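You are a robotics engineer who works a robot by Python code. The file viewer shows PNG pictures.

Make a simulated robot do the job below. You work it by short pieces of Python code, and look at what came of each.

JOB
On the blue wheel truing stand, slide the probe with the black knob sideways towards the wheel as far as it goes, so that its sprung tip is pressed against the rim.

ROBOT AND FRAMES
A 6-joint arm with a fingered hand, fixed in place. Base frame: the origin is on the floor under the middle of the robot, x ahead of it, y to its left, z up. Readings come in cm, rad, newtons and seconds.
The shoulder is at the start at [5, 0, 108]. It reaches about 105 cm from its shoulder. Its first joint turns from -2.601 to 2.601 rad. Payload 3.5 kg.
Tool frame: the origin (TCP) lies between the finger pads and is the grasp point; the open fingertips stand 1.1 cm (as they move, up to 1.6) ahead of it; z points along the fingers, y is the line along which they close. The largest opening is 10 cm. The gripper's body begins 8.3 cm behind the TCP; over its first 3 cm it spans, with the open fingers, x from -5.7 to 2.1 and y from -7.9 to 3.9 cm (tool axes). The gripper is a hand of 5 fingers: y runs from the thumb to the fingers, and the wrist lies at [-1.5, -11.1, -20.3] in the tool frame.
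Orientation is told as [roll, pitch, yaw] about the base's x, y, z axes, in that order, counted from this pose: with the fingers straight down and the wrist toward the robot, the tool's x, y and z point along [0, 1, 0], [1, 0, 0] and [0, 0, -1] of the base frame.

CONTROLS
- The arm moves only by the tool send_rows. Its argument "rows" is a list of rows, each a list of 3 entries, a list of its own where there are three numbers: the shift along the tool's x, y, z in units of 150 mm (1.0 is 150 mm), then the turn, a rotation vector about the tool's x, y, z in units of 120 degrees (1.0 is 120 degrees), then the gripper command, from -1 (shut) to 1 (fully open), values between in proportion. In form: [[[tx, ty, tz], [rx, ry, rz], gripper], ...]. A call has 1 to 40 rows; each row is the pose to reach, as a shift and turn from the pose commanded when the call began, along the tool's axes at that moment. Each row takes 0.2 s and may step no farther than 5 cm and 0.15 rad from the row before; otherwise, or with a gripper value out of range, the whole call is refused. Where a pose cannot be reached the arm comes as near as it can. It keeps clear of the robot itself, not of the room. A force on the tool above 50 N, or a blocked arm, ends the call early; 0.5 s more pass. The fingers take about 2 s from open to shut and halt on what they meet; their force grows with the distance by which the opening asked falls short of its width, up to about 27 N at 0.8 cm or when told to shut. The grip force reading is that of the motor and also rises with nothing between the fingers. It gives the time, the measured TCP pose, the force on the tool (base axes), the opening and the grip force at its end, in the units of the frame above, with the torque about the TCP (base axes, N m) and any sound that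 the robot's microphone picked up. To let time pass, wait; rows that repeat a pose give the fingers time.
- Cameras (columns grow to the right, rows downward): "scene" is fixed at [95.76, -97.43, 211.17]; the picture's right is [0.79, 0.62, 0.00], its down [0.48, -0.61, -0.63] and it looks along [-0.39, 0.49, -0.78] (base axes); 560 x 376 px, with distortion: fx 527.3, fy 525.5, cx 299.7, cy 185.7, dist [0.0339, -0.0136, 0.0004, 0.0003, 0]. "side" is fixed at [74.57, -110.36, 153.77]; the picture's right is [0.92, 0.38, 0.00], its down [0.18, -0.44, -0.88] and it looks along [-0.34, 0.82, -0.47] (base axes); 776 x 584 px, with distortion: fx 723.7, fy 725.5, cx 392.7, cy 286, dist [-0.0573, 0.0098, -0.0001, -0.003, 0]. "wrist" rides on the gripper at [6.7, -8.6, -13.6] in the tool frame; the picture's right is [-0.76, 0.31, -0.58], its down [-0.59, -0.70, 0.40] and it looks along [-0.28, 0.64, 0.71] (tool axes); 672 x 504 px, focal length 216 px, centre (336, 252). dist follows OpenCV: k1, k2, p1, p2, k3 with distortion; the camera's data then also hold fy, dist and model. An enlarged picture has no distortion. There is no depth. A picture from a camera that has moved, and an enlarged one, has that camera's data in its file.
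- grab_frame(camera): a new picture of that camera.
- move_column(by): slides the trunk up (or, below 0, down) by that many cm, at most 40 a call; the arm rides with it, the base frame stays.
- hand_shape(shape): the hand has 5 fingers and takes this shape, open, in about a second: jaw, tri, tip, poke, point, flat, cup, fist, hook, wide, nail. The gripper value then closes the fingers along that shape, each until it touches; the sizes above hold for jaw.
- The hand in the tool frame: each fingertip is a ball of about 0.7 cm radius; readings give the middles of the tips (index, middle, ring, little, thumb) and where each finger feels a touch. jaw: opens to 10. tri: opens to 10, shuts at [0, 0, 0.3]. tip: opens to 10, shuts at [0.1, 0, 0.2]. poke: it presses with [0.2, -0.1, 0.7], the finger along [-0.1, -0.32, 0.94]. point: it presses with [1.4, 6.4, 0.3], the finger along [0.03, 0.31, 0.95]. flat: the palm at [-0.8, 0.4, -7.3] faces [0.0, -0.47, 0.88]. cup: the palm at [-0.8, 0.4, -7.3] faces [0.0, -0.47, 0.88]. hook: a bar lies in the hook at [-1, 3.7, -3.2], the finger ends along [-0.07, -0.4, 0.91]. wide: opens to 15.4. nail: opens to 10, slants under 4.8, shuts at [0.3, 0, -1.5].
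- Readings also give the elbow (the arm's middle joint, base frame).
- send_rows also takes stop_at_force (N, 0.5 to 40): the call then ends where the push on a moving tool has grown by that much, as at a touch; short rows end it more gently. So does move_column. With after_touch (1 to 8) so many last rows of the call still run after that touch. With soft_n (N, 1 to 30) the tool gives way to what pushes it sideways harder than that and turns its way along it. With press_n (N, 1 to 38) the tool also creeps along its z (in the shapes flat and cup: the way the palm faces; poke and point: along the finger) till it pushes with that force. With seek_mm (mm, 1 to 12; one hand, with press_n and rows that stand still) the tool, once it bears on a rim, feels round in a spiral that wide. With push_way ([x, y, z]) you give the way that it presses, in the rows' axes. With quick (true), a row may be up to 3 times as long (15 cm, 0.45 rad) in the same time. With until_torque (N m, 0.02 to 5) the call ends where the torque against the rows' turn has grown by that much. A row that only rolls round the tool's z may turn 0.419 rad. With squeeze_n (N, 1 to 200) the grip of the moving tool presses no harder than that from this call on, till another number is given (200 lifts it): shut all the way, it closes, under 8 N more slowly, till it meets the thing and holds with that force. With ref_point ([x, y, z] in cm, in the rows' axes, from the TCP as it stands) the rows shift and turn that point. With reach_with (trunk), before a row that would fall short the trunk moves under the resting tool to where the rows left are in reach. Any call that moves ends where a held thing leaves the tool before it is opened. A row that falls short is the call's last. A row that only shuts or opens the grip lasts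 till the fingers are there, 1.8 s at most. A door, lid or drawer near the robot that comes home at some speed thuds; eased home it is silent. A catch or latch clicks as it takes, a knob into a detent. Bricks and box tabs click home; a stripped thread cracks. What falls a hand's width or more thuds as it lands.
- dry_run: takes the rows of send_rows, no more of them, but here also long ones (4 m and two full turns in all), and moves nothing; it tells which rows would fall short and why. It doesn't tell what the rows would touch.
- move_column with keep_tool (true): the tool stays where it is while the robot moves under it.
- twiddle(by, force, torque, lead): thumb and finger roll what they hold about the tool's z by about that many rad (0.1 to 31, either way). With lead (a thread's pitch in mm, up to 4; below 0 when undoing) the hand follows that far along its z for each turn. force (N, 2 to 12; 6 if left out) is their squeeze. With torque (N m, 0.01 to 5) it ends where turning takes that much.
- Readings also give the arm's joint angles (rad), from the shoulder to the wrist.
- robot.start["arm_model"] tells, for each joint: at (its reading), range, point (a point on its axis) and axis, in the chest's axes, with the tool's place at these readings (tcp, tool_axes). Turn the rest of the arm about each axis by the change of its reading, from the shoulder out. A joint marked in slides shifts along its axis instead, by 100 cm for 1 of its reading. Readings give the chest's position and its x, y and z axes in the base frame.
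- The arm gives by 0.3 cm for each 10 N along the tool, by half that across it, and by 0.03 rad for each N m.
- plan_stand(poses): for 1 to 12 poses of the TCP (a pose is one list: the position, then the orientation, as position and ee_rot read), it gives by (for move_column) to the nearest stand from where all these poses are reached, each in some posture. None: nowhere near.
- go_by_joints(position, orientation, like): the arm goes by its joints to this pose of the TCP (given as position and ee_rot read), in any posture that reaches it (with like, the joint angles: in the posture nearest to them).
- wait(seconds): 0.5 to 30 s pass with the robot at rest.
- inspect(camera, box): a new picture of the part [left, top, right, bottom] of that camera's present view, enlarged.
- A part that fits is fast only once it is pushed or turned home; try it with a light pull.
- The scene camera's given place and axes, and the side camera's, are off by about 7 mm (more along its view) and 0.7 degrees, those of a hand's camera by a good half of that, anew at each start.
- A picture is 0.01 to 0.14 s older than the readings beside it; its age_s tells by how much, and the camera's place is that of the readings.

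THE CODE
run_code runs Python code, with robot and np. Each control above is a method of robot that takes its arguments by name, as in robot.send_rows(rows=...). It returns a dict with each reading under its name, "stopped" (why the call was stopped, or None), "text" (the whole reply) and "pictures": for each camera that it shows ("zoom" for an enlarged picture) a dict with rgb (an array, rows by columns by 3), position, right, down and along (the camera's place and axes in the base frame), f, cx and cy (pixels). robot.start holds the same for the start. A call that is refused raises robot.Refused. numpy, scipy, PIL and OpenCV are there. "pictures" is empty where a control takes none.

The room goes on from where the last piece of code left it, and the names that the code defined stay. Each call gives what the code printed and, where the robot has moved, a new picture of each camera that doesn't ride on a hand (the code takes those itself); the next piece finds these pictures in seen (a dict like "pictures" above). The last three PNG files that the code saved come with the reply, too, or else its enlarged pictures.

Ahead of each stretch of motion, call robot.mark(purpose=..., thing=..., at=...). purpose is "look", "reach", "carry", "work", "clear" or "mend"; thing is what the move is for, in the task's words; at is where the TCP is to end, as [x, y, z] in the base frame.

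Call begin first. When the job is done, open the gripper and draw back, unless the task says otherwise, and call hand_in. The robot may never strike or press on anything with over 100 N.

Request:
begin()

```text
The code runs in /workdir/runs/start0.
clock: 0.0
position: [74.64, -9.28, 123.93]
ee_rot: [0.0, 0.002, -0.001]
contact_force: [-0.2, 0.2, 0.2]
ft_torque: [0.0, -0.01, 0.01]
finger_gap: 9.99
finger_force: 0.1
shape: jaw
fingertips: [[0.51, 5.52, 0.01], [-1.11, 5.7, 0.35], [-2.81, 5.68, 0.03], [-4.3, 5.23, -2.04], [0.04, -5.82, 0.26]]
joint angles: [0.183, 2.119, 0.0, 0.216, 0.11, -1.482, -0.157]
elbow: [55.18, -9.14, 139.01]
trunk travel left (down, up): [-57.5, 13.5]
chest position: [0.02, 0.07, 108.1]
chest axes: [[1.0, 0.0, -0.0008], [0.0, 1.0, -0.0004], [0.0008, 0.0004, 1.0]]
at 0 s; pictures: scene, side
```

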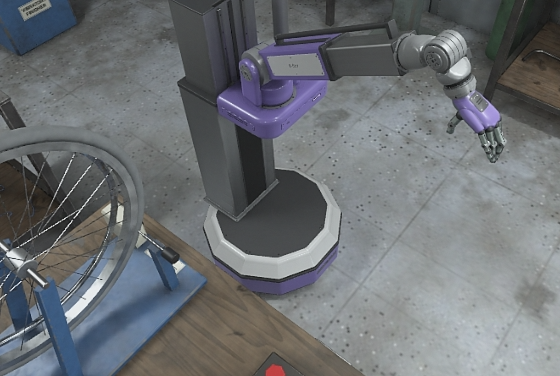

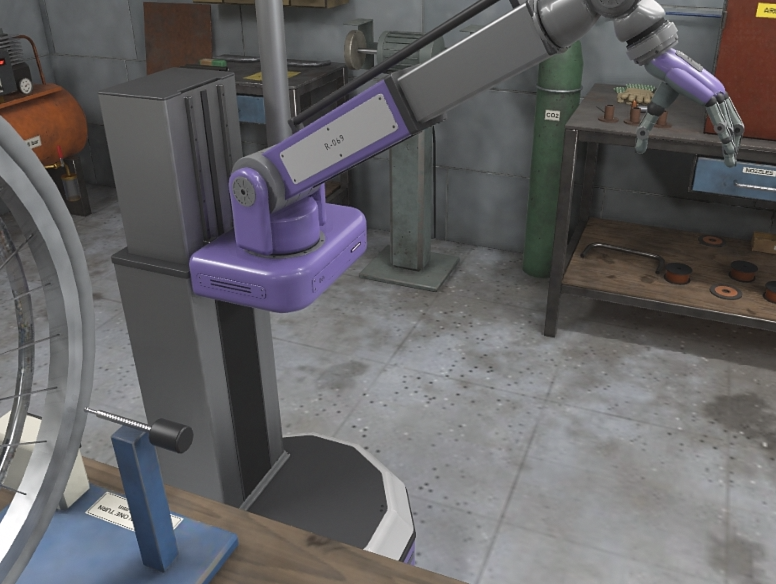

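```python
print(robot.start.keys())
print(robot.start['arm_model'])
for k,p in robot.start['pictures'].items():
    print(k,{a:b for a,b in p.items() if a!='rgb'})
z1=robot.inspect(camera='side',box=[60,380,220,500])
z2=robot.inspect(camera='scene',box=[110,205,210,285])
z3=robot.inspect(camera='scene',box=[0,110,300,376])
for z in (z1,z2,z3):
    print({a:b for a,b in z['pictures']['zoom'].items() if a!='rgb'},z['pictures']['zoom']['rgb'].shape)
```

```text
dict_keys(['stopped', 'text', 'clock', 'position', 'ee_rot', 'contact_force', 'ft_torque', 'finger_gap', 'finger_force', 'shape', 'fingertips', 'joint angles', 'elbow', 'trunk travel left (down, up)', 'chest position', 'chest axes', 'pictures', 'arm_model'])
{'at': [0.18378, 2.11918, 0.0, 0.2159, 0.11065, -1.48213, -0.15708], 'range': [[-2.56563, 2.56563], [0.66323, 2.40855], [0.0, 0.0], [0.0, 0.33161], [-2.86234, 2.86234], [-2.00713, 2.00713], [-3.00197, 3.00197]], 'point': [[4.92, -0.04, -12.96], [4.91, -0.04, 0.04], [35.1, -5.66, 18.83], [54.88, -9.35, 31.14], [54.88, -9.35, 31.14], [63.27, -10.91, 36.36], [67.19, -10.91, 31.17]], 'axis': [[0.0008, 0.0004, -1.0], [-0.1827, -0.9832, -0.0006], [0.0, 0.0, 0.0], [0.8386, -0.1561, 0.522], [0.8386, -0.1561, 0.522], [-0.1249, -0.9876, -0.0947], [0.6024, 0.0004, -0.7982]], 'slides': [False, False, False, True, False, False, False], 'tcp': [74.41, -9.4, 16.08], 'tool_axes': [[0.0, 1.0, 0.0004], [1.0, 0.0, 0.0008], [0.0008, 0.0004, -1.0]]}
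scene {'position': array([ 95.76, -97.43, 211.17]), 'right': array([0.7864, 0.6177, 0.    ]), 'down': array([ 0.4802, -0.6113, -0.629 ]), 'along': array([-0.3886,  0.4947, -0.7774]), 'f': 527.3, 'cx': 299.7, 'cy': 185.7, 'fy': 525.5, 'dist': array([ 0.0339, -0.0136,  0.0004,  0.0003,  0.    ]), 'model': 'radial', 'age_s': 0.099}
wrist {'position': array([ 65.92,  -2.55, 137.48]), 'right': array([ 0.3074, -0.7566,  0.577 ]), 'down': array([-0.7043, -0.5887, -0.3968]), 'along': array([ 0.64  , -0.2843, -0.7139]), 'f': 216.5, 'cx': 336.0, 'cy': 252.0, 'age_s': 0.105}
side {'position': array([  74.57, -110.36,  153.77]), 'right': array([0.9247, 0.3808, 0.    ]), 'down': array([ 0.1796, -0.4362, -0.8817]), 'along': array([-0.3357,  0.8153, -0.4717]), 'f': 723.7, 'cx': 392.7, 'cy': 286.0, 'fy': 725.5, 'dist': array([-0.0573,  0.0098, -0.0001, -0.003 ,  0.    ]), 'model': 'radial', 'age_s': 0.103}
{'position': array([  74.57, -110.36,  153.77]), 'right': array([0.9247, 0.3808, 0.    ]), 'down': array([ 0.1796, -0.4362, -0.8817]), 'along': array([-0.3357,  0.8153, -0.4717]), 'f': 3430.6, 'cx': 1595.9, 'cy': -444.3, 'age_s': 0.103} (584, 776, 3)
{'position': array([ 95.76, -97.43, 211.17]), 'right': array([0.7864, 0.6177, 0.    ]), 'down': array([ 0.4802, -0.6113, -0.629 ]), 'along': array([-0.3886,  0.4947, -0.7774]), 'f': 2471.9, 'cx': 932.5, 'cy': -90.5, 'age_s': 0.099} (375, 560, 3)
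{'position': array([ 95.76, -97.43, 211.17]), 'right': array([0.7864, 0.6177, 0.    ]), 'down': array([ 0.4802, -0.6113, -0.629 ]), 'along': array([-0.3886,  0.4947, -0.7774]), 'f': 744.1, 'cx': 420.0, 'cy': 107.0, 'age_s': 0.099} (375, 560, 3)
at 0 s; pictures: 002_zoom.png, 003_zoom.png, 004_zoom.png
```

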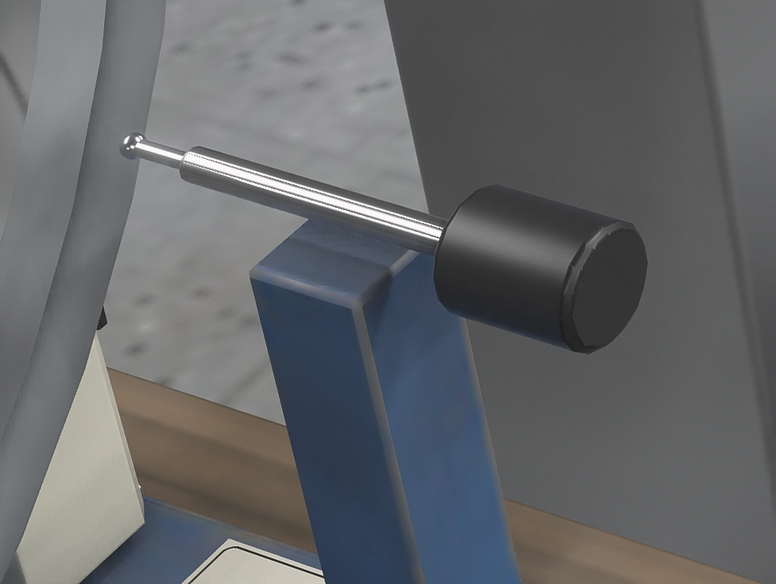

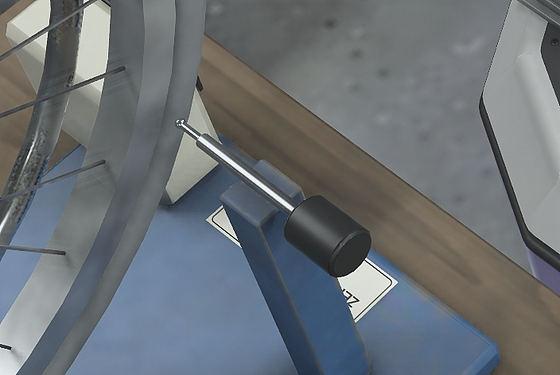

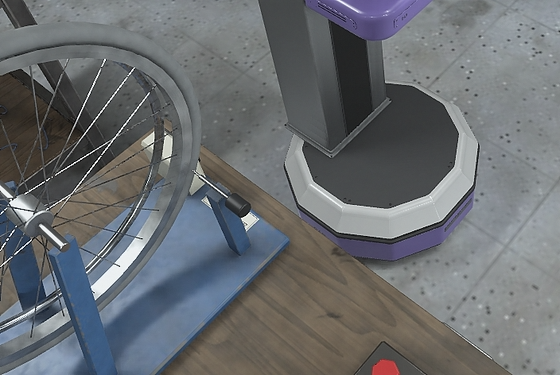

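```python
import cv2
from PIL import Image
np.set_printoptions(precision=2,suppress=True)
def ray(p,uv):
    u,v=uv
    if 'dist' in p:
        K=np.array([[p['f'],0,p['cx']],[0,p['fy'],p['cy']],[0,0,1]])
        x,y=cv2.undistortPoints(np.array([[[u,v]]],float),K,np.array(p['dist']))[0,0]
    else:
        x=(u-p['cx'])/p['f'];y=(v-p['cy'])/p['f']
    d=x*np.array(p['right'])+y*np.array(p['down'])+np.array(p['along'])
    return np.array(p['position'],float),d/np.linalg.norm(d)
def tri(*obs):
    A=np.zeros((3,3));b=np.zeros(3);rs=[]
    for p,uv in obs:
        o,d=ray(p,uv);M=np.eye(3)-np.outer(d,d);A+=M;b+=M@o;rs.append((o,M))
    X=np.linalg.solve(A,b)
    return X,[round(float(np.linalg.norm(M@(X-o))),2) for o,M in rs]
def proj(p,X):
    d=np.array(X,float)-p['position'];z=d@p['along'];x=d@p['right']/z;y=d@p['down']/z
    if 'dist' in p:
        k1,k2,p1,p2,k3=p['dist'];r2=x*x+y*y;g=1+k1*r2+k2*r2*r2
        x,y=x*g+2*p1*x*y+p2*(r2+2*x*x),y*g+p1*(r2+2*y*y)+2*p2*x*y
    return np.array([p['cx']+p['f']*x,p['cy']+p.get('fy',p['f'])*y])
def onz(p,uv,z):
    o,d=ray(p,uv);return o+d*(z-o[2])/d[2]
S=z1['pictures']['zoom'];C=z2['pictures']['zoom']
S0=robot.start['pictures']['side'];C0=robot.start['pictures']['scene']
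print('tip',tri((S,(133,146)),(C,(180,123))))
print('rod end',tri((S,(190,163)),(C,(202,141))))
print('knob end',tri((S,(609,288)),(C,(351,254))))
print('post corner near left',tri((S,(250,273)),(C,(220,196))))
print('post corner near right',tri((S,(357,305)),(C,(259,226))))
print('base corner',tri((S0,(237,537)),(C0,(207,279))))
# check with the hand
for k,p in (('side',S0),('scene',C0)):
    print(k,[proj(p,np.array([74.64,-9.28,123.93])+np.array([t[1],t[0],-t[2]])) for t in robot.start['fingertips']])
Image.fromarray(robot.start['pictures']['wrist']['rgb']).save('w0.png')
h1=robot.inspect(camera='side',box=[615,80,775,200])
h2=robot.inspect(camera='scene',box=[425,90,535,175])
Image.fromarray(h1['pictures']['zoom']['rgb']).save('h1.png')
Image.fromarray(h2['pictures']['zoom']['rgb']).save('h2.png')
for k,p in (('side',h1['pictures']['zoom']),('scene',h2['pictures']['zoom'])):
    print(k,[proj(p,np.array([74.64,-9.28,123.93])+np.array([t[1],t[0],-t[2]])) for t in robot.start['fingertips']])
```

```text
tip (array([ 20.57, -65.24, 105.17]), [0.42, 0.42])
rod end (array([ 22.34, -65.32, 105.26]), [0.45, 0.45])
knob end (array([ 33.26, -65.07, 104.99]), [0.29, 0.29])
post corner near left (array([ 24.69, -66.53, 103.8 ]), [0.39, 0.39])
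post corner near right (array([ 27.6, -66.5, 103.8]), [0.38, 0.38])
base corner (array([ 31.51, -57.17,  82.39]), [0.25, 0.25])
side [array([720.74, 158.37]), array([721.63, 164.6 ]), array([721.96, 166.11]), array([721.54, 153.5 ]), array([633.54, 150.49])]
scene [array([490.88, 155.21]), array([487.96, 160.87]), array([484.82, 164.4 ]), array([482.41, 161.18]), array([443.86, 134.75])]
side [array([506.38, 379.64]), array([510.4 , 408.89]), array([511.93, 415.98]), array([510.5 , 356.73]), array([ 89.07, 346.46])]
scene [array([328.33, 288.12]), array([315.61, 313.08]), array([301.94, 328.68]), array([291.4 , 314.47]), array([122.63, 197.55])]
at 0 s; pictures: w0.png, h1.png, h2.png
```

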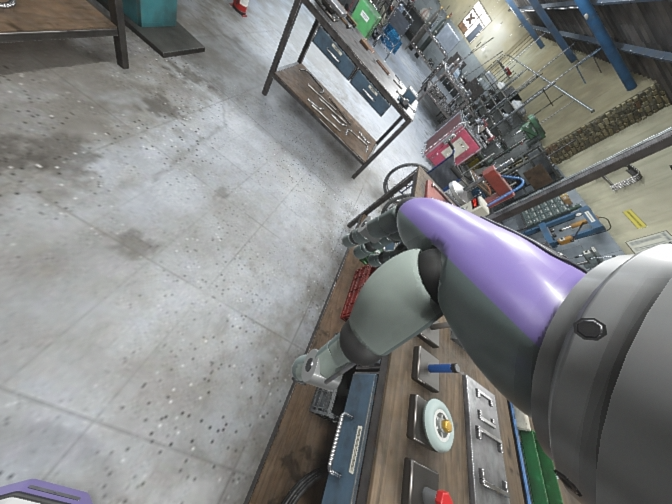

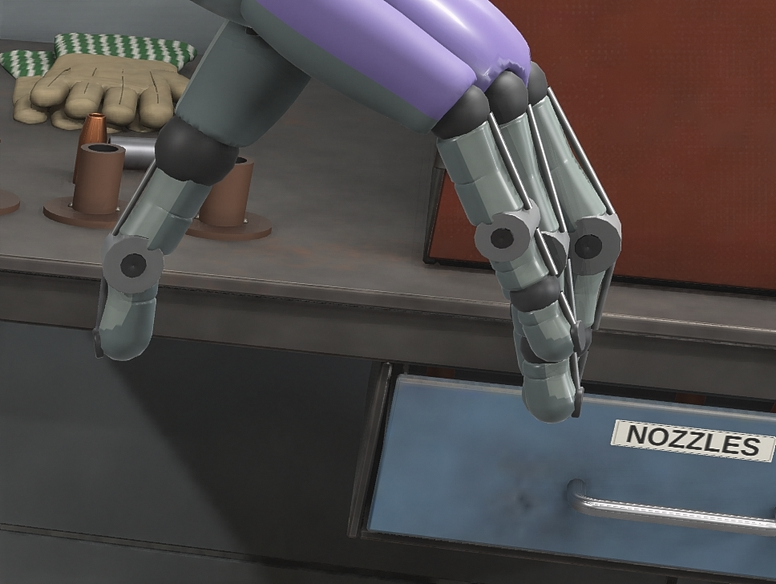

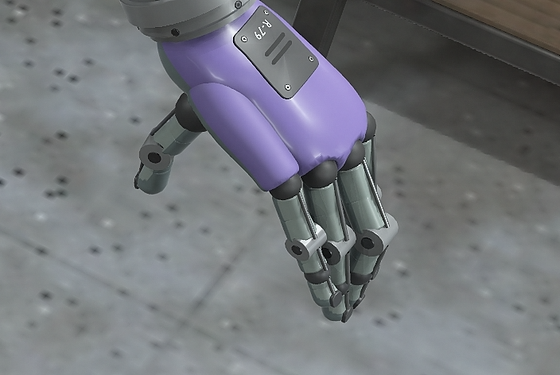

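```python
a=robot.inspect(camera='side',box=[70,470,200,568])['pictures']['zoom']
Image.fromarray(a['rgb'][::-1,::-1]).save('a.png')
b=robot.inspect(camera='side',box=[0,330,336,584])['pictures']['zoom']
Image.fromarray(b['rgb']).save('b.png')
c=robot.inspect(camera='scene',box=[0,120,220,376])['pictures']['zoom']
Image.fromarray(c['rgb']).resize((c['rgb'].shape[1]*2,c['rgb'].shape[0]*2),Image.LANCZOS).save('c.png')
print(c['rgb'].shape)
print('red', onz(C0,(275,372),86))
print('table edge',onz(C0,(145,215),81),onz(C0,(365,375),81))
print('plate',onz(C0,(207,279),82.4),onz(C0,(120,375),82.4))
```

```text
(375, 560, 3)
red [ 63.72 -66.1   86.  ]
table edge [  0.9  -52.56  81.  ] [ 80.23 -51.78  81.  ]
plate [ 31.8  -57.15  82.4 ] [ 33.7 -88.8  82.4]
at 0 s; pictures: a.png, b.png, c.png
```

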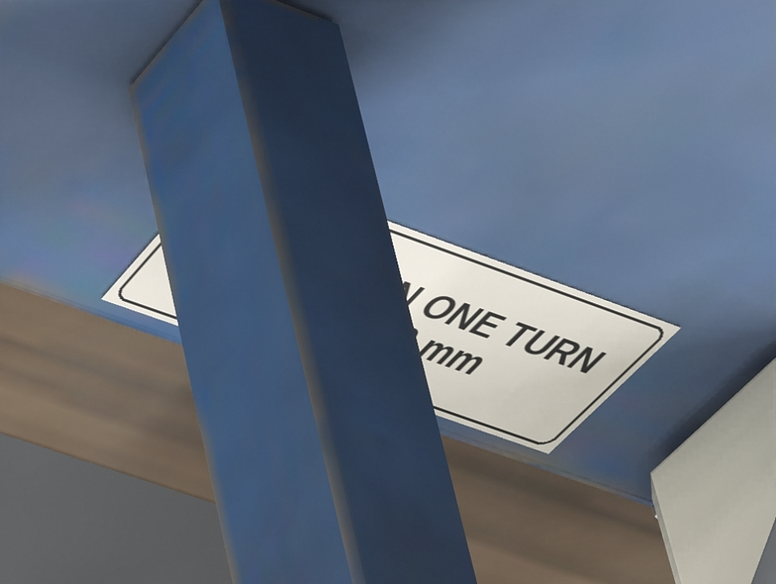

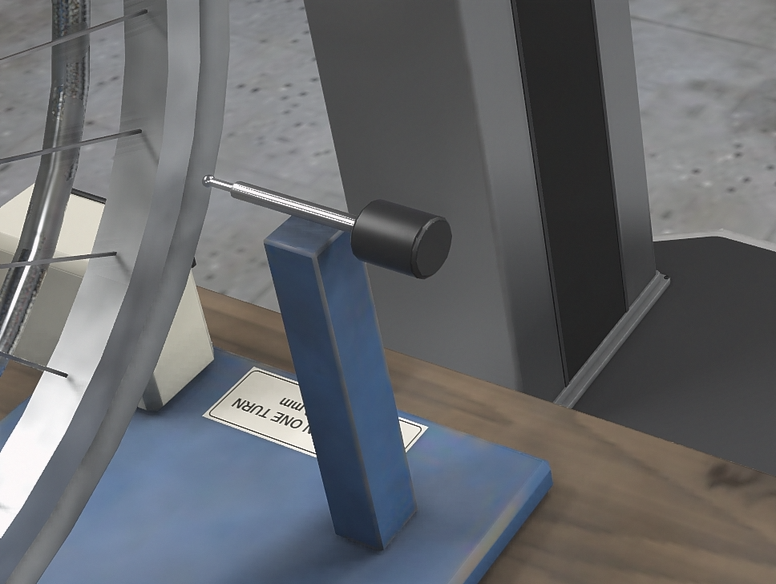

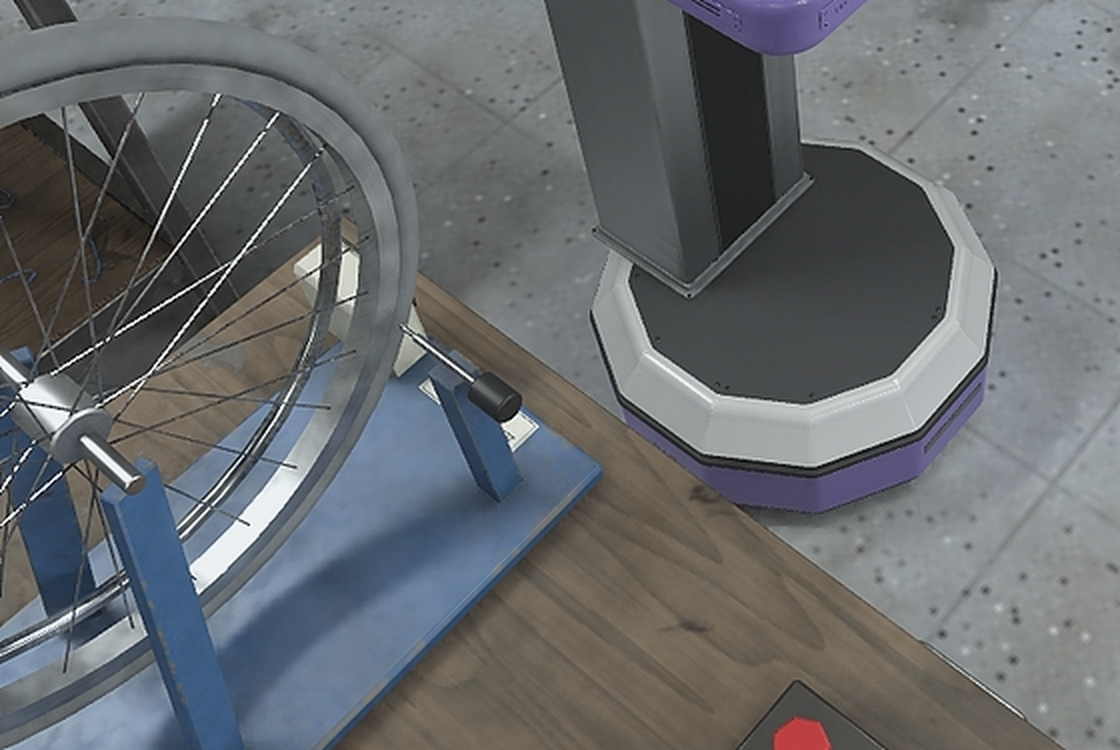

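```python
from scipy.spatial.transform import Rotation as Rot, Slerp
from scipy.optimize import least_squares
AM=robot.start['arm_model']
q0=np.array(AM['at']);chest=np.array(robot.start['chest position']);CA=np.array(robot.start['chest axes']).T
R00=np.array([[0,1,0],[1,0,0],[0,0,-1.]]).T
def Rof(e): return Rot.from_euler('xyz',e).as_matrix()@R00
def eof(R): return Rot.from_matrix(R@R00.T).as_euler('xyz')
def fk(q):
    p=np.array(AM['tcp'],float);R=np.array(AM['tool_axes']).T
    for i in range(6,-1,-1):
        ax=np.array(AM['axis'][i]);dq=q[i]-q0[i]
        if np.linalg.norm(ax)<.1: continue
        ax=ax/np.linalg.norm(ax)
        if AM['slides'][i]: p=p+100*dq*ax
        else:
            M=Rot.from_rotvec(ax*dq).as_matrix();o=np.array(AM['point'][i]);p=o+M@(p-o);R=M@R
    return chest+CA@p,CA@R
idx=[0,1,3,4,5,6]
lo=np.array([r[0] for r in AM['range']]);hi=np.array([r[1] for r in AM['range']])
def ik(p,R,qi):
    def f(x):
        q=np.zeros(7);q[idx]=x;pp,RR=fk(q)
        return np.r_[pp-p,20*Rot.from_matrix(RR@R.T).as_rotvec()]
    s=least_squares(f,np.clip(qi[idx],lo[idx]+1e-4,hi[idx]-1e-4),bounds=(lo[idx],hi[idx]))
    q=np.zeros(7);q[idx]=s.x;return q,np.linalg.norm(s.fun)
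# camera correction by rotation, using the fingertips
def base_tips(r):
    R=Rof(r['ee_rot']);return [np.array(r['position'])+R@np.array(t) for t in r['fingertips']]
T0=base_tips(robot.start)
def corr(p,obs):
    a=[ray(p,uv)[1] for uv,X in obs];b=[(X-p['position'])/np.linalg.norm(X-p['position']) for uv,X in obs]
    a=np.mean(a,0);b=np.mean(b,0);a/=np.linalg.norm(a);b/=np.linalg.norm(b)
    return Rot.from_rotvec(np.cross(a,b)).as_matrix()
MS=corr(h1['pictures']['zoom'],[((126,336),T0[4]),((547,397),T0[2]),((549,337),T0[3])])
MC=corr(h2['pictures']['zoom'],[((152,181),T0[4]),((333,311),T0[2])])
def fix(p,M):
    q=dict(p)
    for k in('right','down','along'): q[k]=M@np.array(p[k])
    return q
for nm,a,b in (('tip',(133,146),(180,123)),('knob',(609,288),(351,254)),('postL',(250,273),(220,196)),('postR',(357,305),(259,226))):
    print(nm,tri((fix(S,MS),a),(fix(C,MC),b)))
dF=np.array([-0.1,-0.32,0.94]);dF/=np.linalg.norm(dF)
K=np.array([32.5,-65,105.])
for w in (2,4,8):
    def f(x):
        q=np.zeros(7);q[idx]=x;p,R=fk(q)
        return np.r_[10*(p+R@np.array([.2,-.1,.7])-K),w*(R@dF-np.array([-1,0,0])),1.0*(x[3:]-q0[4:])*np.array([1,2,1])]
    s=least_squares(f,np.array([1.1,1.7,.2,.1,-1.4,-.1]),bounds=(lo[idx],hi[idx]))
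    q=np.zeros(7);q[idx]=s.x;p,R=fk(q)
    print(w,q,'e',eof(R),'finger',R@dF,'wrist',p+R@np.array([-1.5,-11.1,-20.3]),'cam',p+R@np.array([6.7,-8.6,-13.6]),'turn',np.linalg.norm(Rot.from_matrix(R@R00.T).as_rotvec()))
```

```text
tip (array([ 21.19, -67.17, 106.35]), [0.12, 0.12])
knob (array([ 33.8 , -67.05, 106.35]), [0.05, 0.05])
postL (array([ 25.33, -68.48, 105.12]), [0.1, 0.1])
postR (array([ 28.23, -68.47, 105.17]), [0.11, 0.11])
2 [ 0.95  1.78  0.    0.23 -0.68 -1.56 -0.62] e [-0.9   0.64 -0.96] finger [-0.98  0.   -0.21] wrist [ 45.03 -56.05 123.1 ] cam [ 42.43 -52.58 113.12] turn 1.2162383359215359
4 [ 0.92  1.75  0.    0.23 -0.82 -1.59 -0.65] e [-1.08  0.7  -1.07] finger [-1.   -0.01 -0.06] wrist [ 47.57 -55.53 120.75] cam [ 43.46 -52.33 111.2 ] turn 1.3453306373902043
8 [ 0.91  1.74  0.    0.23 -0.86 -1.6  -0.65] e [-1.14  0.71 -1.11] finger [-1.   -0.   -0.02] wrist [ 48.32 -55.46 119.95] cam [ 43.78 -52.32 110.57] turn 1.3880062580111328
at 0 s; pictures: none, as the robot has not moved
```

```python
def rows_from(cur_p,cur_R,poses,g):
    rows=[]
    for p,R in poses:
        t=cur_R.T@(np.array(p)-cur_p)/15.
        r=Rot.from_matrix(cur_R.T@R).as_rotvec()/np.radians(120)
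        rows.append([t.tolist(),r.tolist(),g])
    return rows
Rg=Rof([-0.9,0.64,-0.96]);PP=np.array([.2,-.1,.7])
pre=np.array([40.0,-66.6,106.1])-Rg@PP
qg,err=ik(pre,Rg,np.array([.9,1.78,0,.25,-.68,-1.56,-.62]));print(qg,err)
p_s=np.array(robot.start['position']);R_s=Rof(robot.start['ee_rot'])
pf,Rf=fk(q0);off=p_s-pf
N=24;poses=[]
for i in range(1,N+1):
    u=i/N;s=0.5-0.5*np.cos(np.pi*u)
    p,R=fk(q0+(qg-q0)*s);poses.append((p+off*(1-s),R))
poses[-1]=(pre,Rg)
P=np.array([p_s]+[p for p,R in poses]);print(P[::3]);print('max step',np.linalg.norm(np.diff(P,axis=0),axis=1).max())
while np.linalg.norm(np.diff(P,axis=0),axis=1).max()>4.8:
    N+=1;poses=[]
    for i in range(1,N+1):
        u=i/N;s=0.5-0.5*np.cos(np.pi*u)
        p,R=fk(q0+(qg-q0)*s);poses.append((p+off*(1-s),R))
    poses[-1]=(pre,Rg);P=np.array([p_s]+[p for p,R in poses])
rows=rows_from(p_s,R_s,poses,1.0)
d=robot.dry_run(rows=rows);print(N,d['text'])
```

```text
[ 0.88  1.78  0.    0.28 -0.69 -1.6  -0.57] 3.4496042569553533e-10
[[ 74.64  -9.28 123.93]
 [ 74.56 -11.94 123.03]
 [ 73.72 -19.49 120.56]
 [ 70.76 -30.52 117.12]
 [ 64.91 -42.64 113.52]
 [ 56.87 -53.33 110.44]
 [ 48.72 -61.   108.22]
 [ 42.76 -65.34 106.93]
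 [ 40.6  -66.71 106.51]]
max step 4.739568517632408
24 every row is in reach
fingertips at the last pose, as now bent (base frame): [[43.2, -70.0, 102.9], [42.6, -71.4, 103.6], [42.5, -72.6, 104.9], [43.8, -73.2, 107.1], [37.6, -63.1, 109.8]]
at 0 s; pictures: scene, side
```

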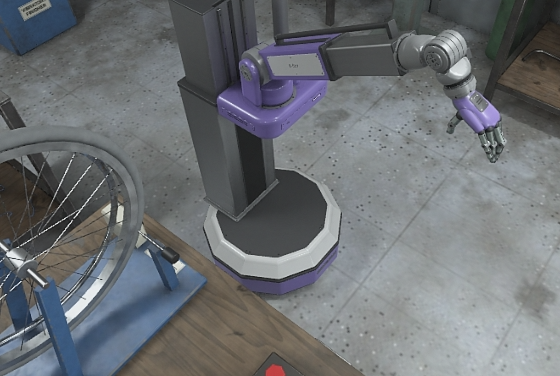

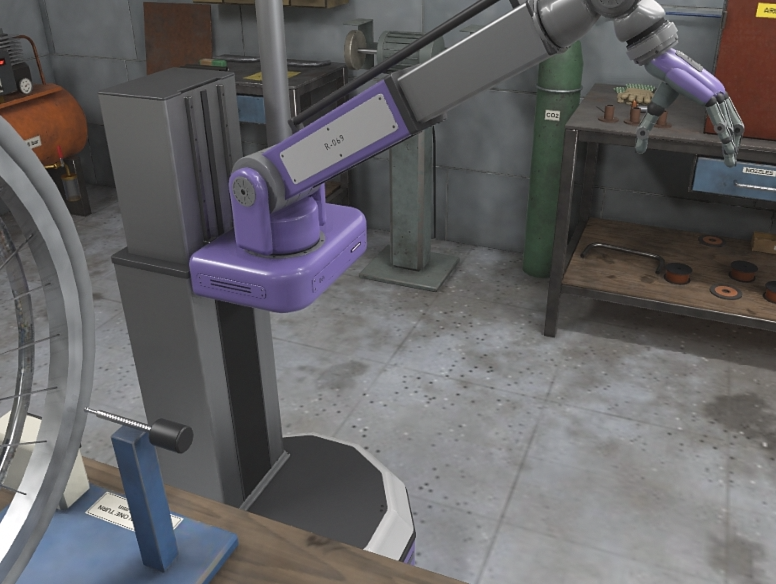

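```python
robot.mark(purpose='reach',thing='black knob of the probe',at=pre.round(1).tolist())
r=robot.hand_shape(shape='poke');print(r['text'])
r=robot.send_rows(rows=rows);print(r['text'])
cmd_p,cmd_R=pre.copy(),Rg.copy()
print(base_tips(r))
s1=robot.inspect(camera='side',box=[70,340,330,535])['pictures']['zoom']
c1=robot.inspect(camera='scene',box=[120,190,260,284])['pictures']['zoom']
w1=robot.grab_frame(camera='wrist')['pictures']['wrist']
Image.fromarray(s1['rgb']).save('s1.png');Image.fromarray(c1['rgb']).save('c1.png');Image.fromarray(w1['rgb']).save('w1.png')
```

```text
clock: 1.6
position: [74.65, -9.29, 123.94]
ee_rot: [0.0, 0.002, -0.001]
contact_force: [-1.2, -1.0, -0.6]
ft_torque: [0.0, -0.02, -0.03]
finger_gap: 0.0
finger_force: 0.0
shape: poke
fingertips: [[0.17, 0.77, 0.22], [-0.99, -1.01, -2.83], [-2.53, -1.34, -3.33], [-3.73, -1.15, -3.84], [0.97, 0.04, -3.62]]
joint angles: [0.183, 2.119, 0.0, 0.216, 0.11, -1.484, -0.157]
elbow: [55.18, -9.14, 139.01]
trunk travel left (down, up): [-57.5, 13.5]
chest position: [0.02, 0.07, 108.1]
chest axes: [[1.0, 0.0, -0.0008], [0.0, 1.0, -0.0004], [0.0008, 0.0004, 1.0]]
clock: 7.4
position: [40.45, -66.74, 106.56]
ee_rot: [-0.897, 0.636, -0.961]
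contact_force: [0.0, 0.2, -0.1]
ft_torque: [0.0, -0.02, 0.0]
finger_gap: 0.0
finger_force: 0.0
shape: poke
fingertips: [[0.31, 0.19, -0.04], [-0.9, -1.14, -3.19], [-2.39, -1.63, -4.13], [-3.52, -1.59, -4.75], [0.62, -0.26, -3.93]]
joint angles: [0.881, 1.787, 0.0, 0.281, -0.693, -1.595, -0.571]
elbow: [45.72, -50.15, 122.28]
joints allow a turn about the tool's z of: [1.92, -0.349]
trunk travel left (down, up): [-57.5, 13.5]
chest position: [0.13, -0.09, 107.94]
chest axes: [[1.0, 0.0, -0.0004], [0.0, 1.0, 0.0007], [0.0004, -0.0007, 1.0]]
[array([ 40.65, -66.63, 106.27]), array([ 42.42, -66.19, 109.4 ]), array([ 42.63, -66.83, 111.1 ]), array([ 42.9 , -67.61, 112.1 ]), array([ 43.83, -65.55, 108.3 ])]
at 7 s; pictures: scene, side, s1.png, c1.png, w1.png
```

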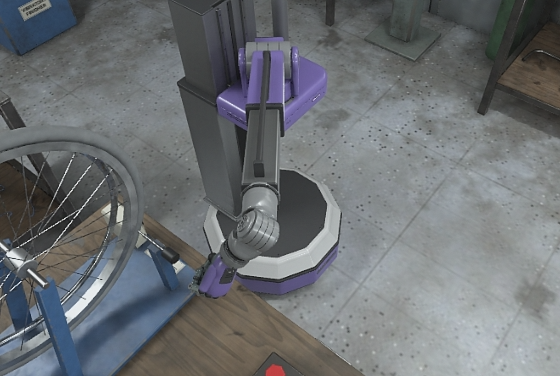

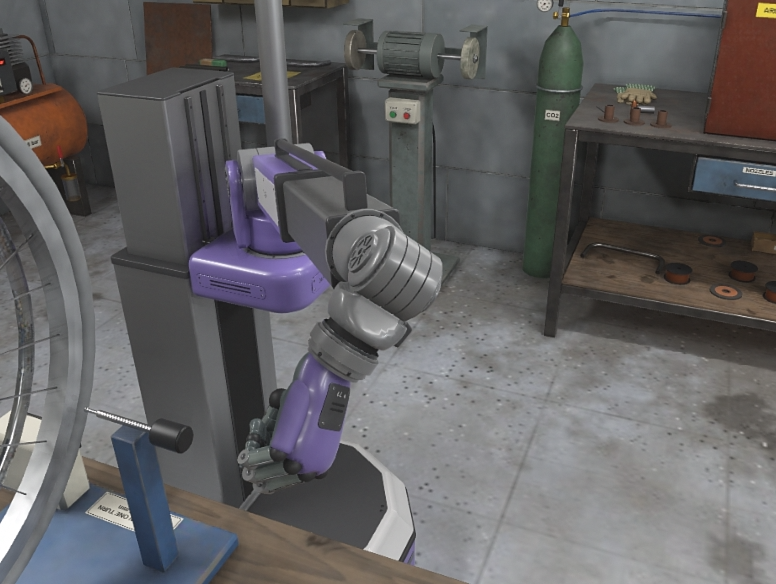

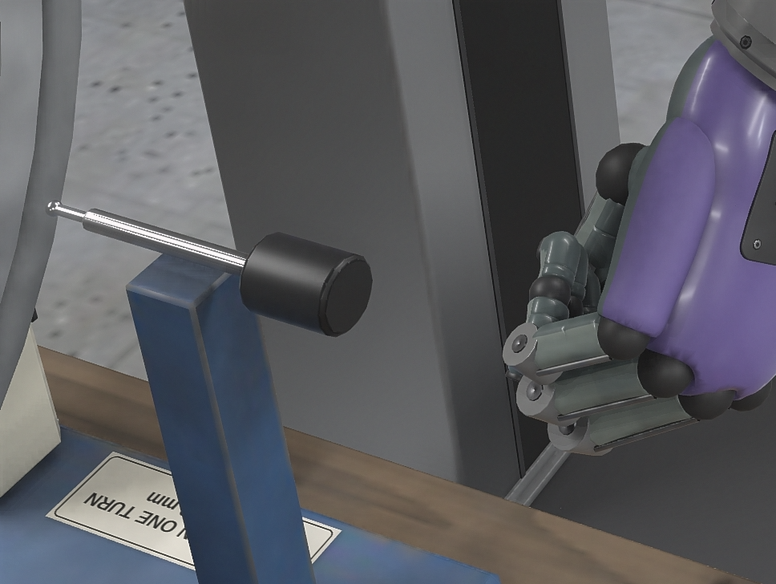

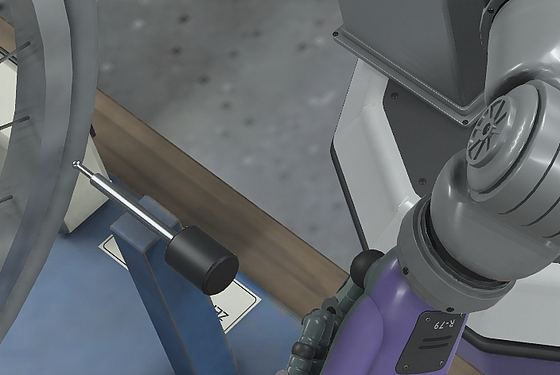

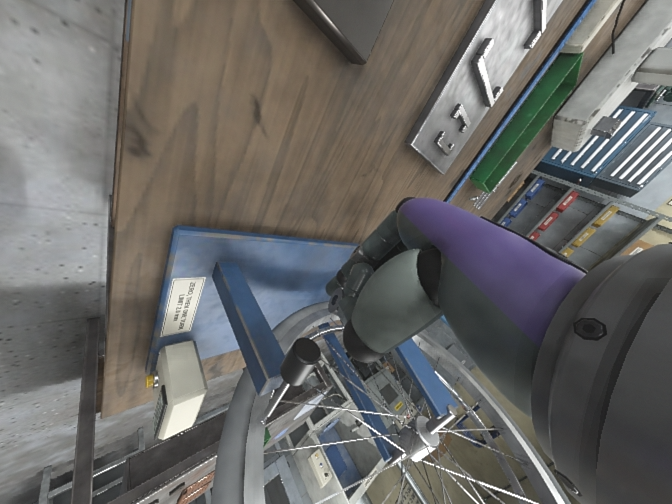

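```python
w2=robot.inspect(camera='wrist',box=[245,290,405,430])['pictures']['zoom']
s2=robot.inspect(camera='side',box=[200,400,330,510])['pictures']['zoom']
c2=robot.inspect(camera='scene',box=[150,235,245,305])['pictures']['zoom']
Image.fromarray(w2['rgb']).save('w2.png');Image.fromarray(s2['rgb']).save('s2.png');Image.fromarray(c2['rgb']).resize((1120,750),Image.LANCZOS).save('c2.png')
T=base_tips(r)
for nm,p in (('w',w2),('s',fix(s2,MS)),('c',fix(c2,MC))):
    print(nm,[proj(p,t) for t in T],'knob',proj(p,[33.8,-67.05,106.35]),'tip',proj(p,[21.19,-67.17,106.35]))
```

```text
w [array([360.49,  -2.14]), array([483.32,  44.77]), array([572.83,  99.68]), array([643.26, 123.4 ]), array([461.46, -50.39])] knob [255.8  195.52] tip [104.66 448.51]
s [array([293.4 , 297.96]), array([373.84, 174.3 ]), array([355.82, 123.49]), array([339.77, 108.17]), array([465.67, 220.22])] knob [-28.23 213.83] tip [-550.77   57.19]
c [array([280.57, 210.37]), array([306.54, 189.05]), array([292.45, 181.91]), array([279.5 , 186.44]), array([346.15, 210.22])] knob [160.46 128.73] tip [-36.4  -21.14]
at 7 s; pictures: w2.png, s2.png, c2.png
```

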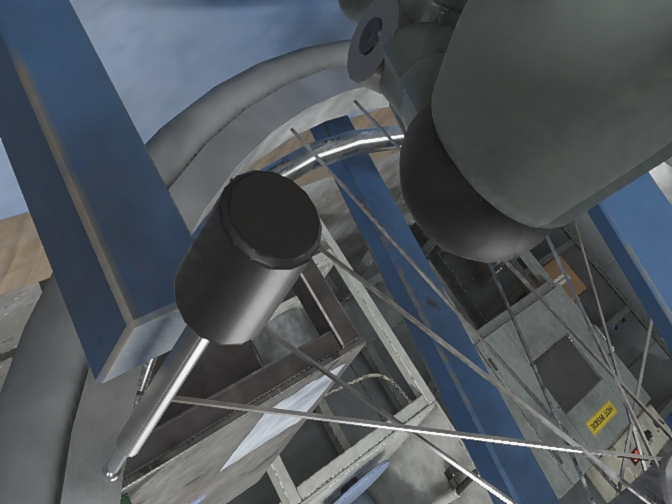

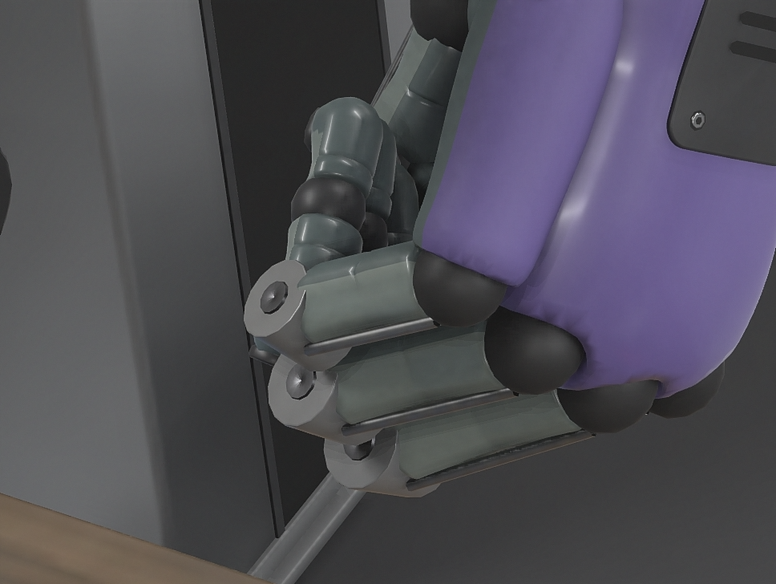

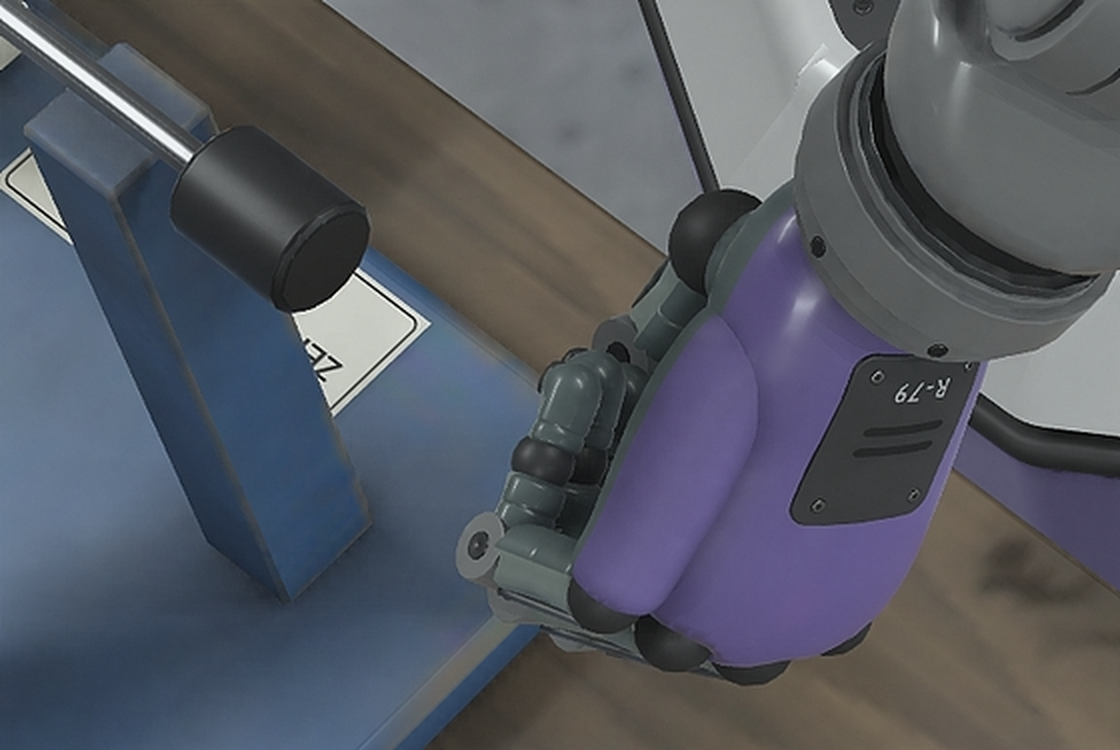

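```python
MS2=corr(s2,[((346,130),T[3])]);MC2=corr(c2,[((286.5,195),T[3])])
for nm,a,b,c in (('tip',(133,146),(180,123),(114,473)),('knob',(609,288),(351,254),(272,217))):
    print(nm,'fixed',tri((fix(S,MS2),a),(fix(C,MC2),b)),'all',tri((fix(S,MS2),a),(fix(C,MC2),b),(w2,c)),'side+wrist',tri((fix(S,MS2),a),(w2,c)))
print('little PIP',tri((fix(s2,MS2),(274,297)),(fix(c2,MC2),(239,272))))
print('thumb knuckle',tri((fix(s1,MS2),(623,172)),(fix(c2,MC2),(360,120)),(w2,(480,175))))
print('ring PIP',tri((fix(s2,MS2),(300,382)),(fix(c2,MC2),(252,298))))
print('idx',T[0])
```

```text
tip fixed (array([ 21.13, -67.22, 106.98]), [0.03, 0.03]) all (array([ 21.15, -67.23, 107.05]), [0.05, 0.05, 0.07]) side+wrist (array([ 21.1 , -67.23, 107.05]), [0.05, 0.05])
knob fixed (array([ 33.7 , -67.1 , 106.94]), [0.03, 0.03]) all (array([ 33.76, -67.15, 107.02]), [0.04, 0.04, 0.01]) side+wrist (array([ 33.78, -67.16, 107.02]), [0.02, 0.02])
little PIP (array([ 43.52, -70.97, 111.33]), [0.03, 0.03])
thumb knuckle (array([ 42.6 , -63.22, 111.77]), [0.15, 0.03, 0.16])
ring PIP (array([ 43.86, -71.01, 109.63]), [0.02, 0.02])
idx [ 40.65 -66.63 106.27]
at 7 s; pictures: none, as the robot has not moved
```

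```python
Kf=np.array([33.76,-67.15,107.0])
tip_off=T[0]-np.array(r['position'])
meas_off=np.array(r['position'])-cmd_p
touch=Kf+np.array([0.7,0,0])-tip_off-meas_off
print(touch)
poses=[]
near=touch+np.array([0.8,0,0])
for i in range(1,12):
    u=i/11;s=min(1,u*1.3);s=s*s*(3-2*s)
    p=cmd_p+(near-cmd_p)*np.array([u,s,s]);poses.append((p,Rg))
for i in range(1,27):
    poses.append((near+np.array([-0.2*i,0,0]),Rg))
robot.mark(purpose='work',thing='probe with the black knob',at=(touch+np.array([-2.8,0,0])).round(1).tolist())
r2=robot.send_rows(rows=rows_from(cmd_p,cmd_R,poses,1.0),stop_at_force=8);print(r2['text'])
print(base_tips(r2))
s3=robot.inspect(camera='side',box=[60,380,220,500])['pictures']['zoom']
c3=robot.inspect(camera='scene',box=[110,205,210,285])['pictures']['zoom']
w3=robot.inspect(camera='wrist',box=[230,270,430,450])['pictures']['zoom']
Image.fromarray(s3['rgb']).save('s3.png');Image.fromarray(c3['rgb']).save('c3.png');Image.fromarray(w3['rgb']).save('w3.png')
```

```text
[ 34.41 -67.23 107.24]
clock: 13.6
position: [32.54, -67.31, 107.36]
ee_rot: [-0.9, 0.635, -0.958]
contact_force: [4.6, -2.4, -0.3]
ft_torque: [-0.01, -0.05, 0.03]
finger_gap: 0.0
finger_force: 0.1
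shape: poke
fingertips: [[0.28, 0.12, 0.01], [-0.9, -1.14, -3.19], [-2.39, -1.63, -4.13], [-3.52, -1.59, -4.75], [0.62, -0.26, -3.93]]
touch: [[-0.14, 0.37, 0.59], -, -, -, -]
joint angles: [0.977, 1.81, 0.0, 0.241, -0.67, -1.555, -0.658]
elbow: [38.58, -50.05, 122.83]
joints allow a turn about the tool's z of: [2.094, -0.349]
trunk travel left (down, up): [-57.5, 13.5]
chest position: [0.15, -0.11, 107.94]
chest axes: [[1.0, -0.0003, -0.0007], [0.0003, 1.0, 0.0009], [0.0007, -0.0009, 1.0]]
stopped in row 29: the force on the tool changed by as much as was asked; the commanded pose now lies on the row's line, as far along as the tool got
[array([ 32.65, -67.18, 107.11]), array([ 34.52, -66.75, 110.2 ]), array([ 34.73, -67.38, 111.9 ]), array([ 35.01, -68.15, 112.9 ]), array([ 35.92, -66.1 , 109.09])]
at 14 s; pictures: scene, side, s3.png, c3.png, w3.png
```

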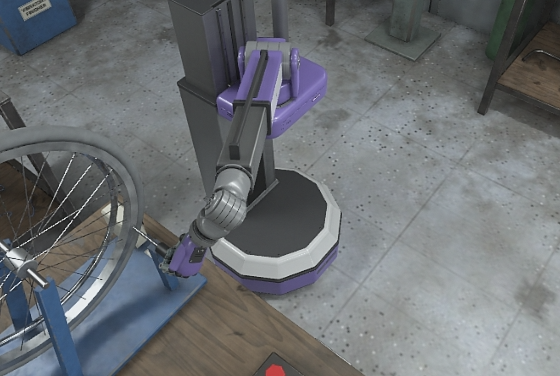

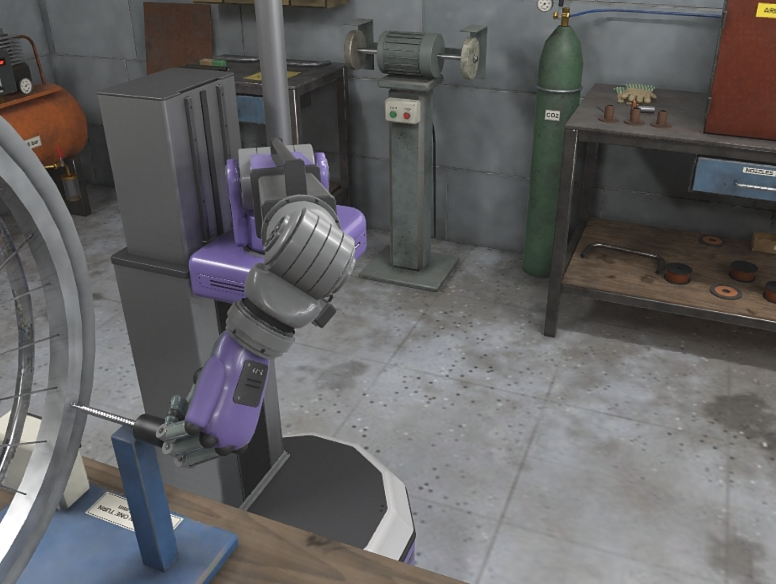

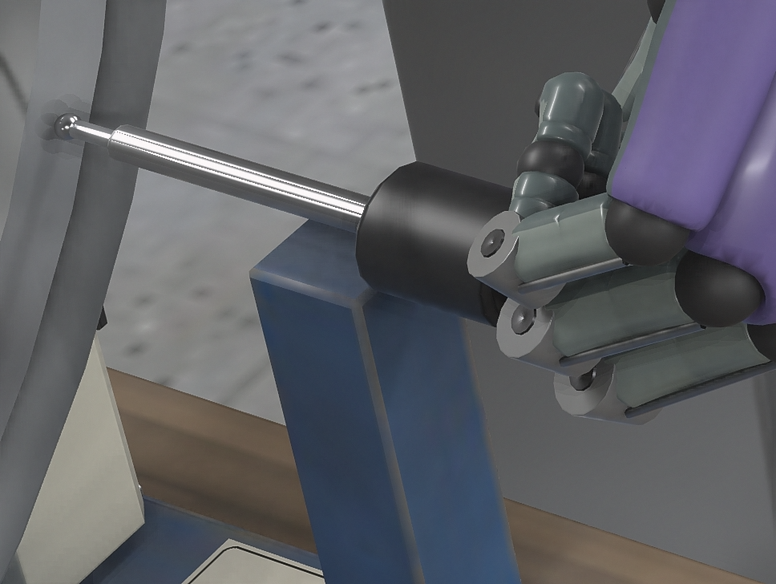

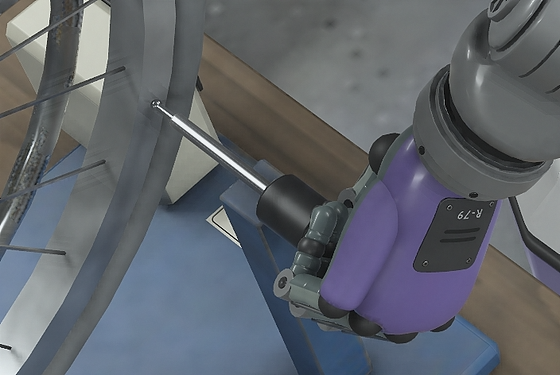

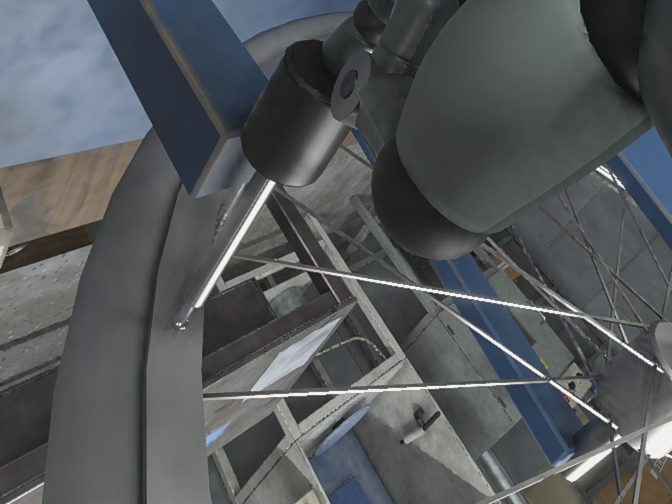

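```python
def xon(p,uv,y=-67.2,z=107.0):
    o,d=ray(fix(p,MS2),uv);a=np.array([0,y,z]);e=np.array([1.,0,0])
    t=np.linalg.lstsq(np.c_[e,-d],o-a,rcond=None)[0];return t[0]
print('before tip,rodend,knob-inner',xon(S,(133,146)),xon(S,(181,165)),xon(S,(435,262)))
print('now',xon(s3,(66,126)),xon(s3,(109,144)),xon(s3,(357,240)))
s4=robot.inspect(camera='side',box=[62,390,110,426])['pictures']['zoom']
A=Image.fromarray(S['rgb']).crop((30,90,230,200)).resize((800,440),Image.LANCZOS)
B=Image.fromarray(s3['rgb']).crop((30,90,230,200)).resize((800,440),Image.LANCZOS)
im=Image.new('RGB',(800,880));im.paste(A,(0,0));im.paste(B,(0,440));im.save('cmp.png')
```

```text
before tip,rodend,knob-inner 21.087233908301098 22.488288220177523 29.56879686555707
now 19.1699684518629 20.458934178765272 27.52037306104962
at 14 s; pictures: cmp.png
```

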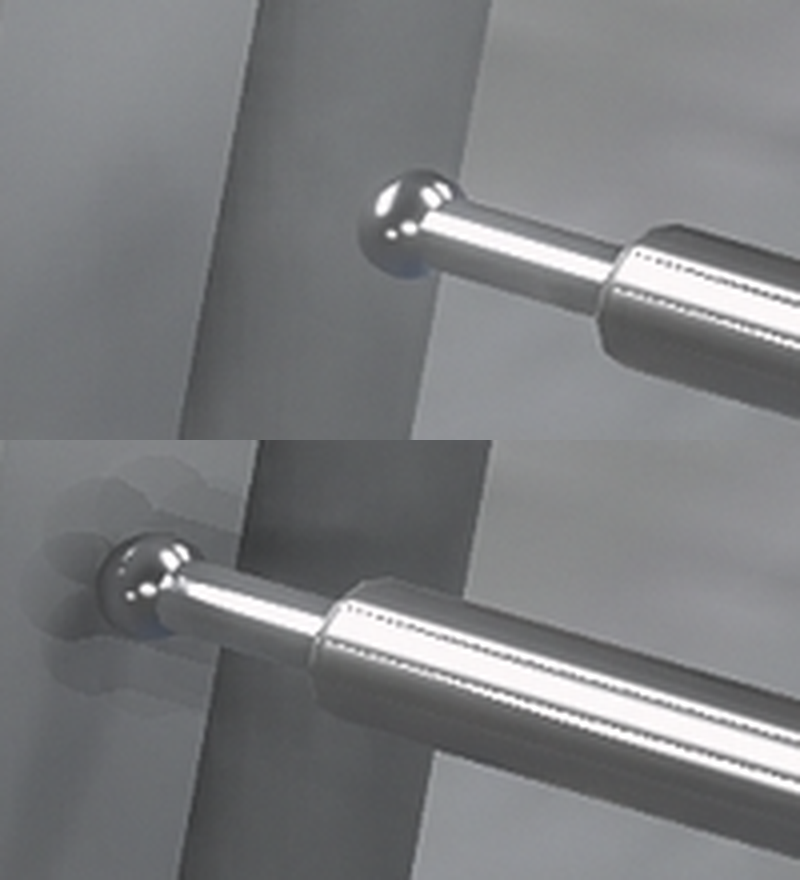

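```python
z0=np.zeros(3)
poses=[(np.array([-0.1*i,0,0]),Rg) for i in range(1,13)]
robot.mark(purpose='work',thing='probe with the black knob',at=[32.0,-67.3,107.3])
r3=robot.send_rows(rows=rows_from(z0,Rg,poses,1.0),stop_at_force=9);print(r3['text'])
print(base_tips(r3))
s5=robot.inspect(camera='side',box=[60,380,220,500])['pictures']['zoom']
Image.fromarray(s5['rgb']).save('s5.png')
B2=Image.fromarray(s5['rgb']).crop((30,90,230,200)).resize((800,440),Image.LANCZOS)
im=Image.new('RGB',(800,880));im.paste(B,(0,0));im.paste(B2,(0,440));im.save('cmp.png')
```

```text
clock: 15.6
position: [32.54, -67.3, 107.38]
ee_rot: [-0.896, 0.635, -0.952]
contact_force: [4.9, -0.2, -1.1]
ft_torque: [0.02, -0.04, 0.01]
finger_gap: 0.0
finger_force: 0.0
shape: poke
fingertips: [[0.28, 0.12, 0.01], [-0.9, -1.14, -3.19], [-2.39, -1.63, -4.13], [-3.52, -1.59, -4.75], [0.62, -0.26, -3.93]]
touch: [[-0.28, 0.32, 0.6], -, -, -, -]
joint angles: [0.977, 1.812, 0.0, 0.241, -0.667, -1.553, -0.661]
elbow: [38.46, -50.12, 122.79]
joints allow a turn about the tool's z of: [2.094, -0.349]
trunk travel left (down, up): [-57.5, 13.5]
chest position: [0.16, -0.1, 107.94]
chest axes: [[1.0, -0.0003, -0.0009], [0.0003, 1.0, 0.0009], [0.0009, -0.0009, 1.0]]
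stopped in row 7: the force on the tool changed by as much as was asked; the commanded pose now lies on the row's line, as far along as the tool got
[array([ 32.65, -67.17, 107.13]), array([ 34.51, -66.74, 110.23]), array([ 34.72, -67.37, 111.93]), array([ 34.99, -68.14, 112.92]), array([ 35.91, -66.08, 109.12])]
at 16 s; pictures: scene, side, s5.png, cmp.png
```

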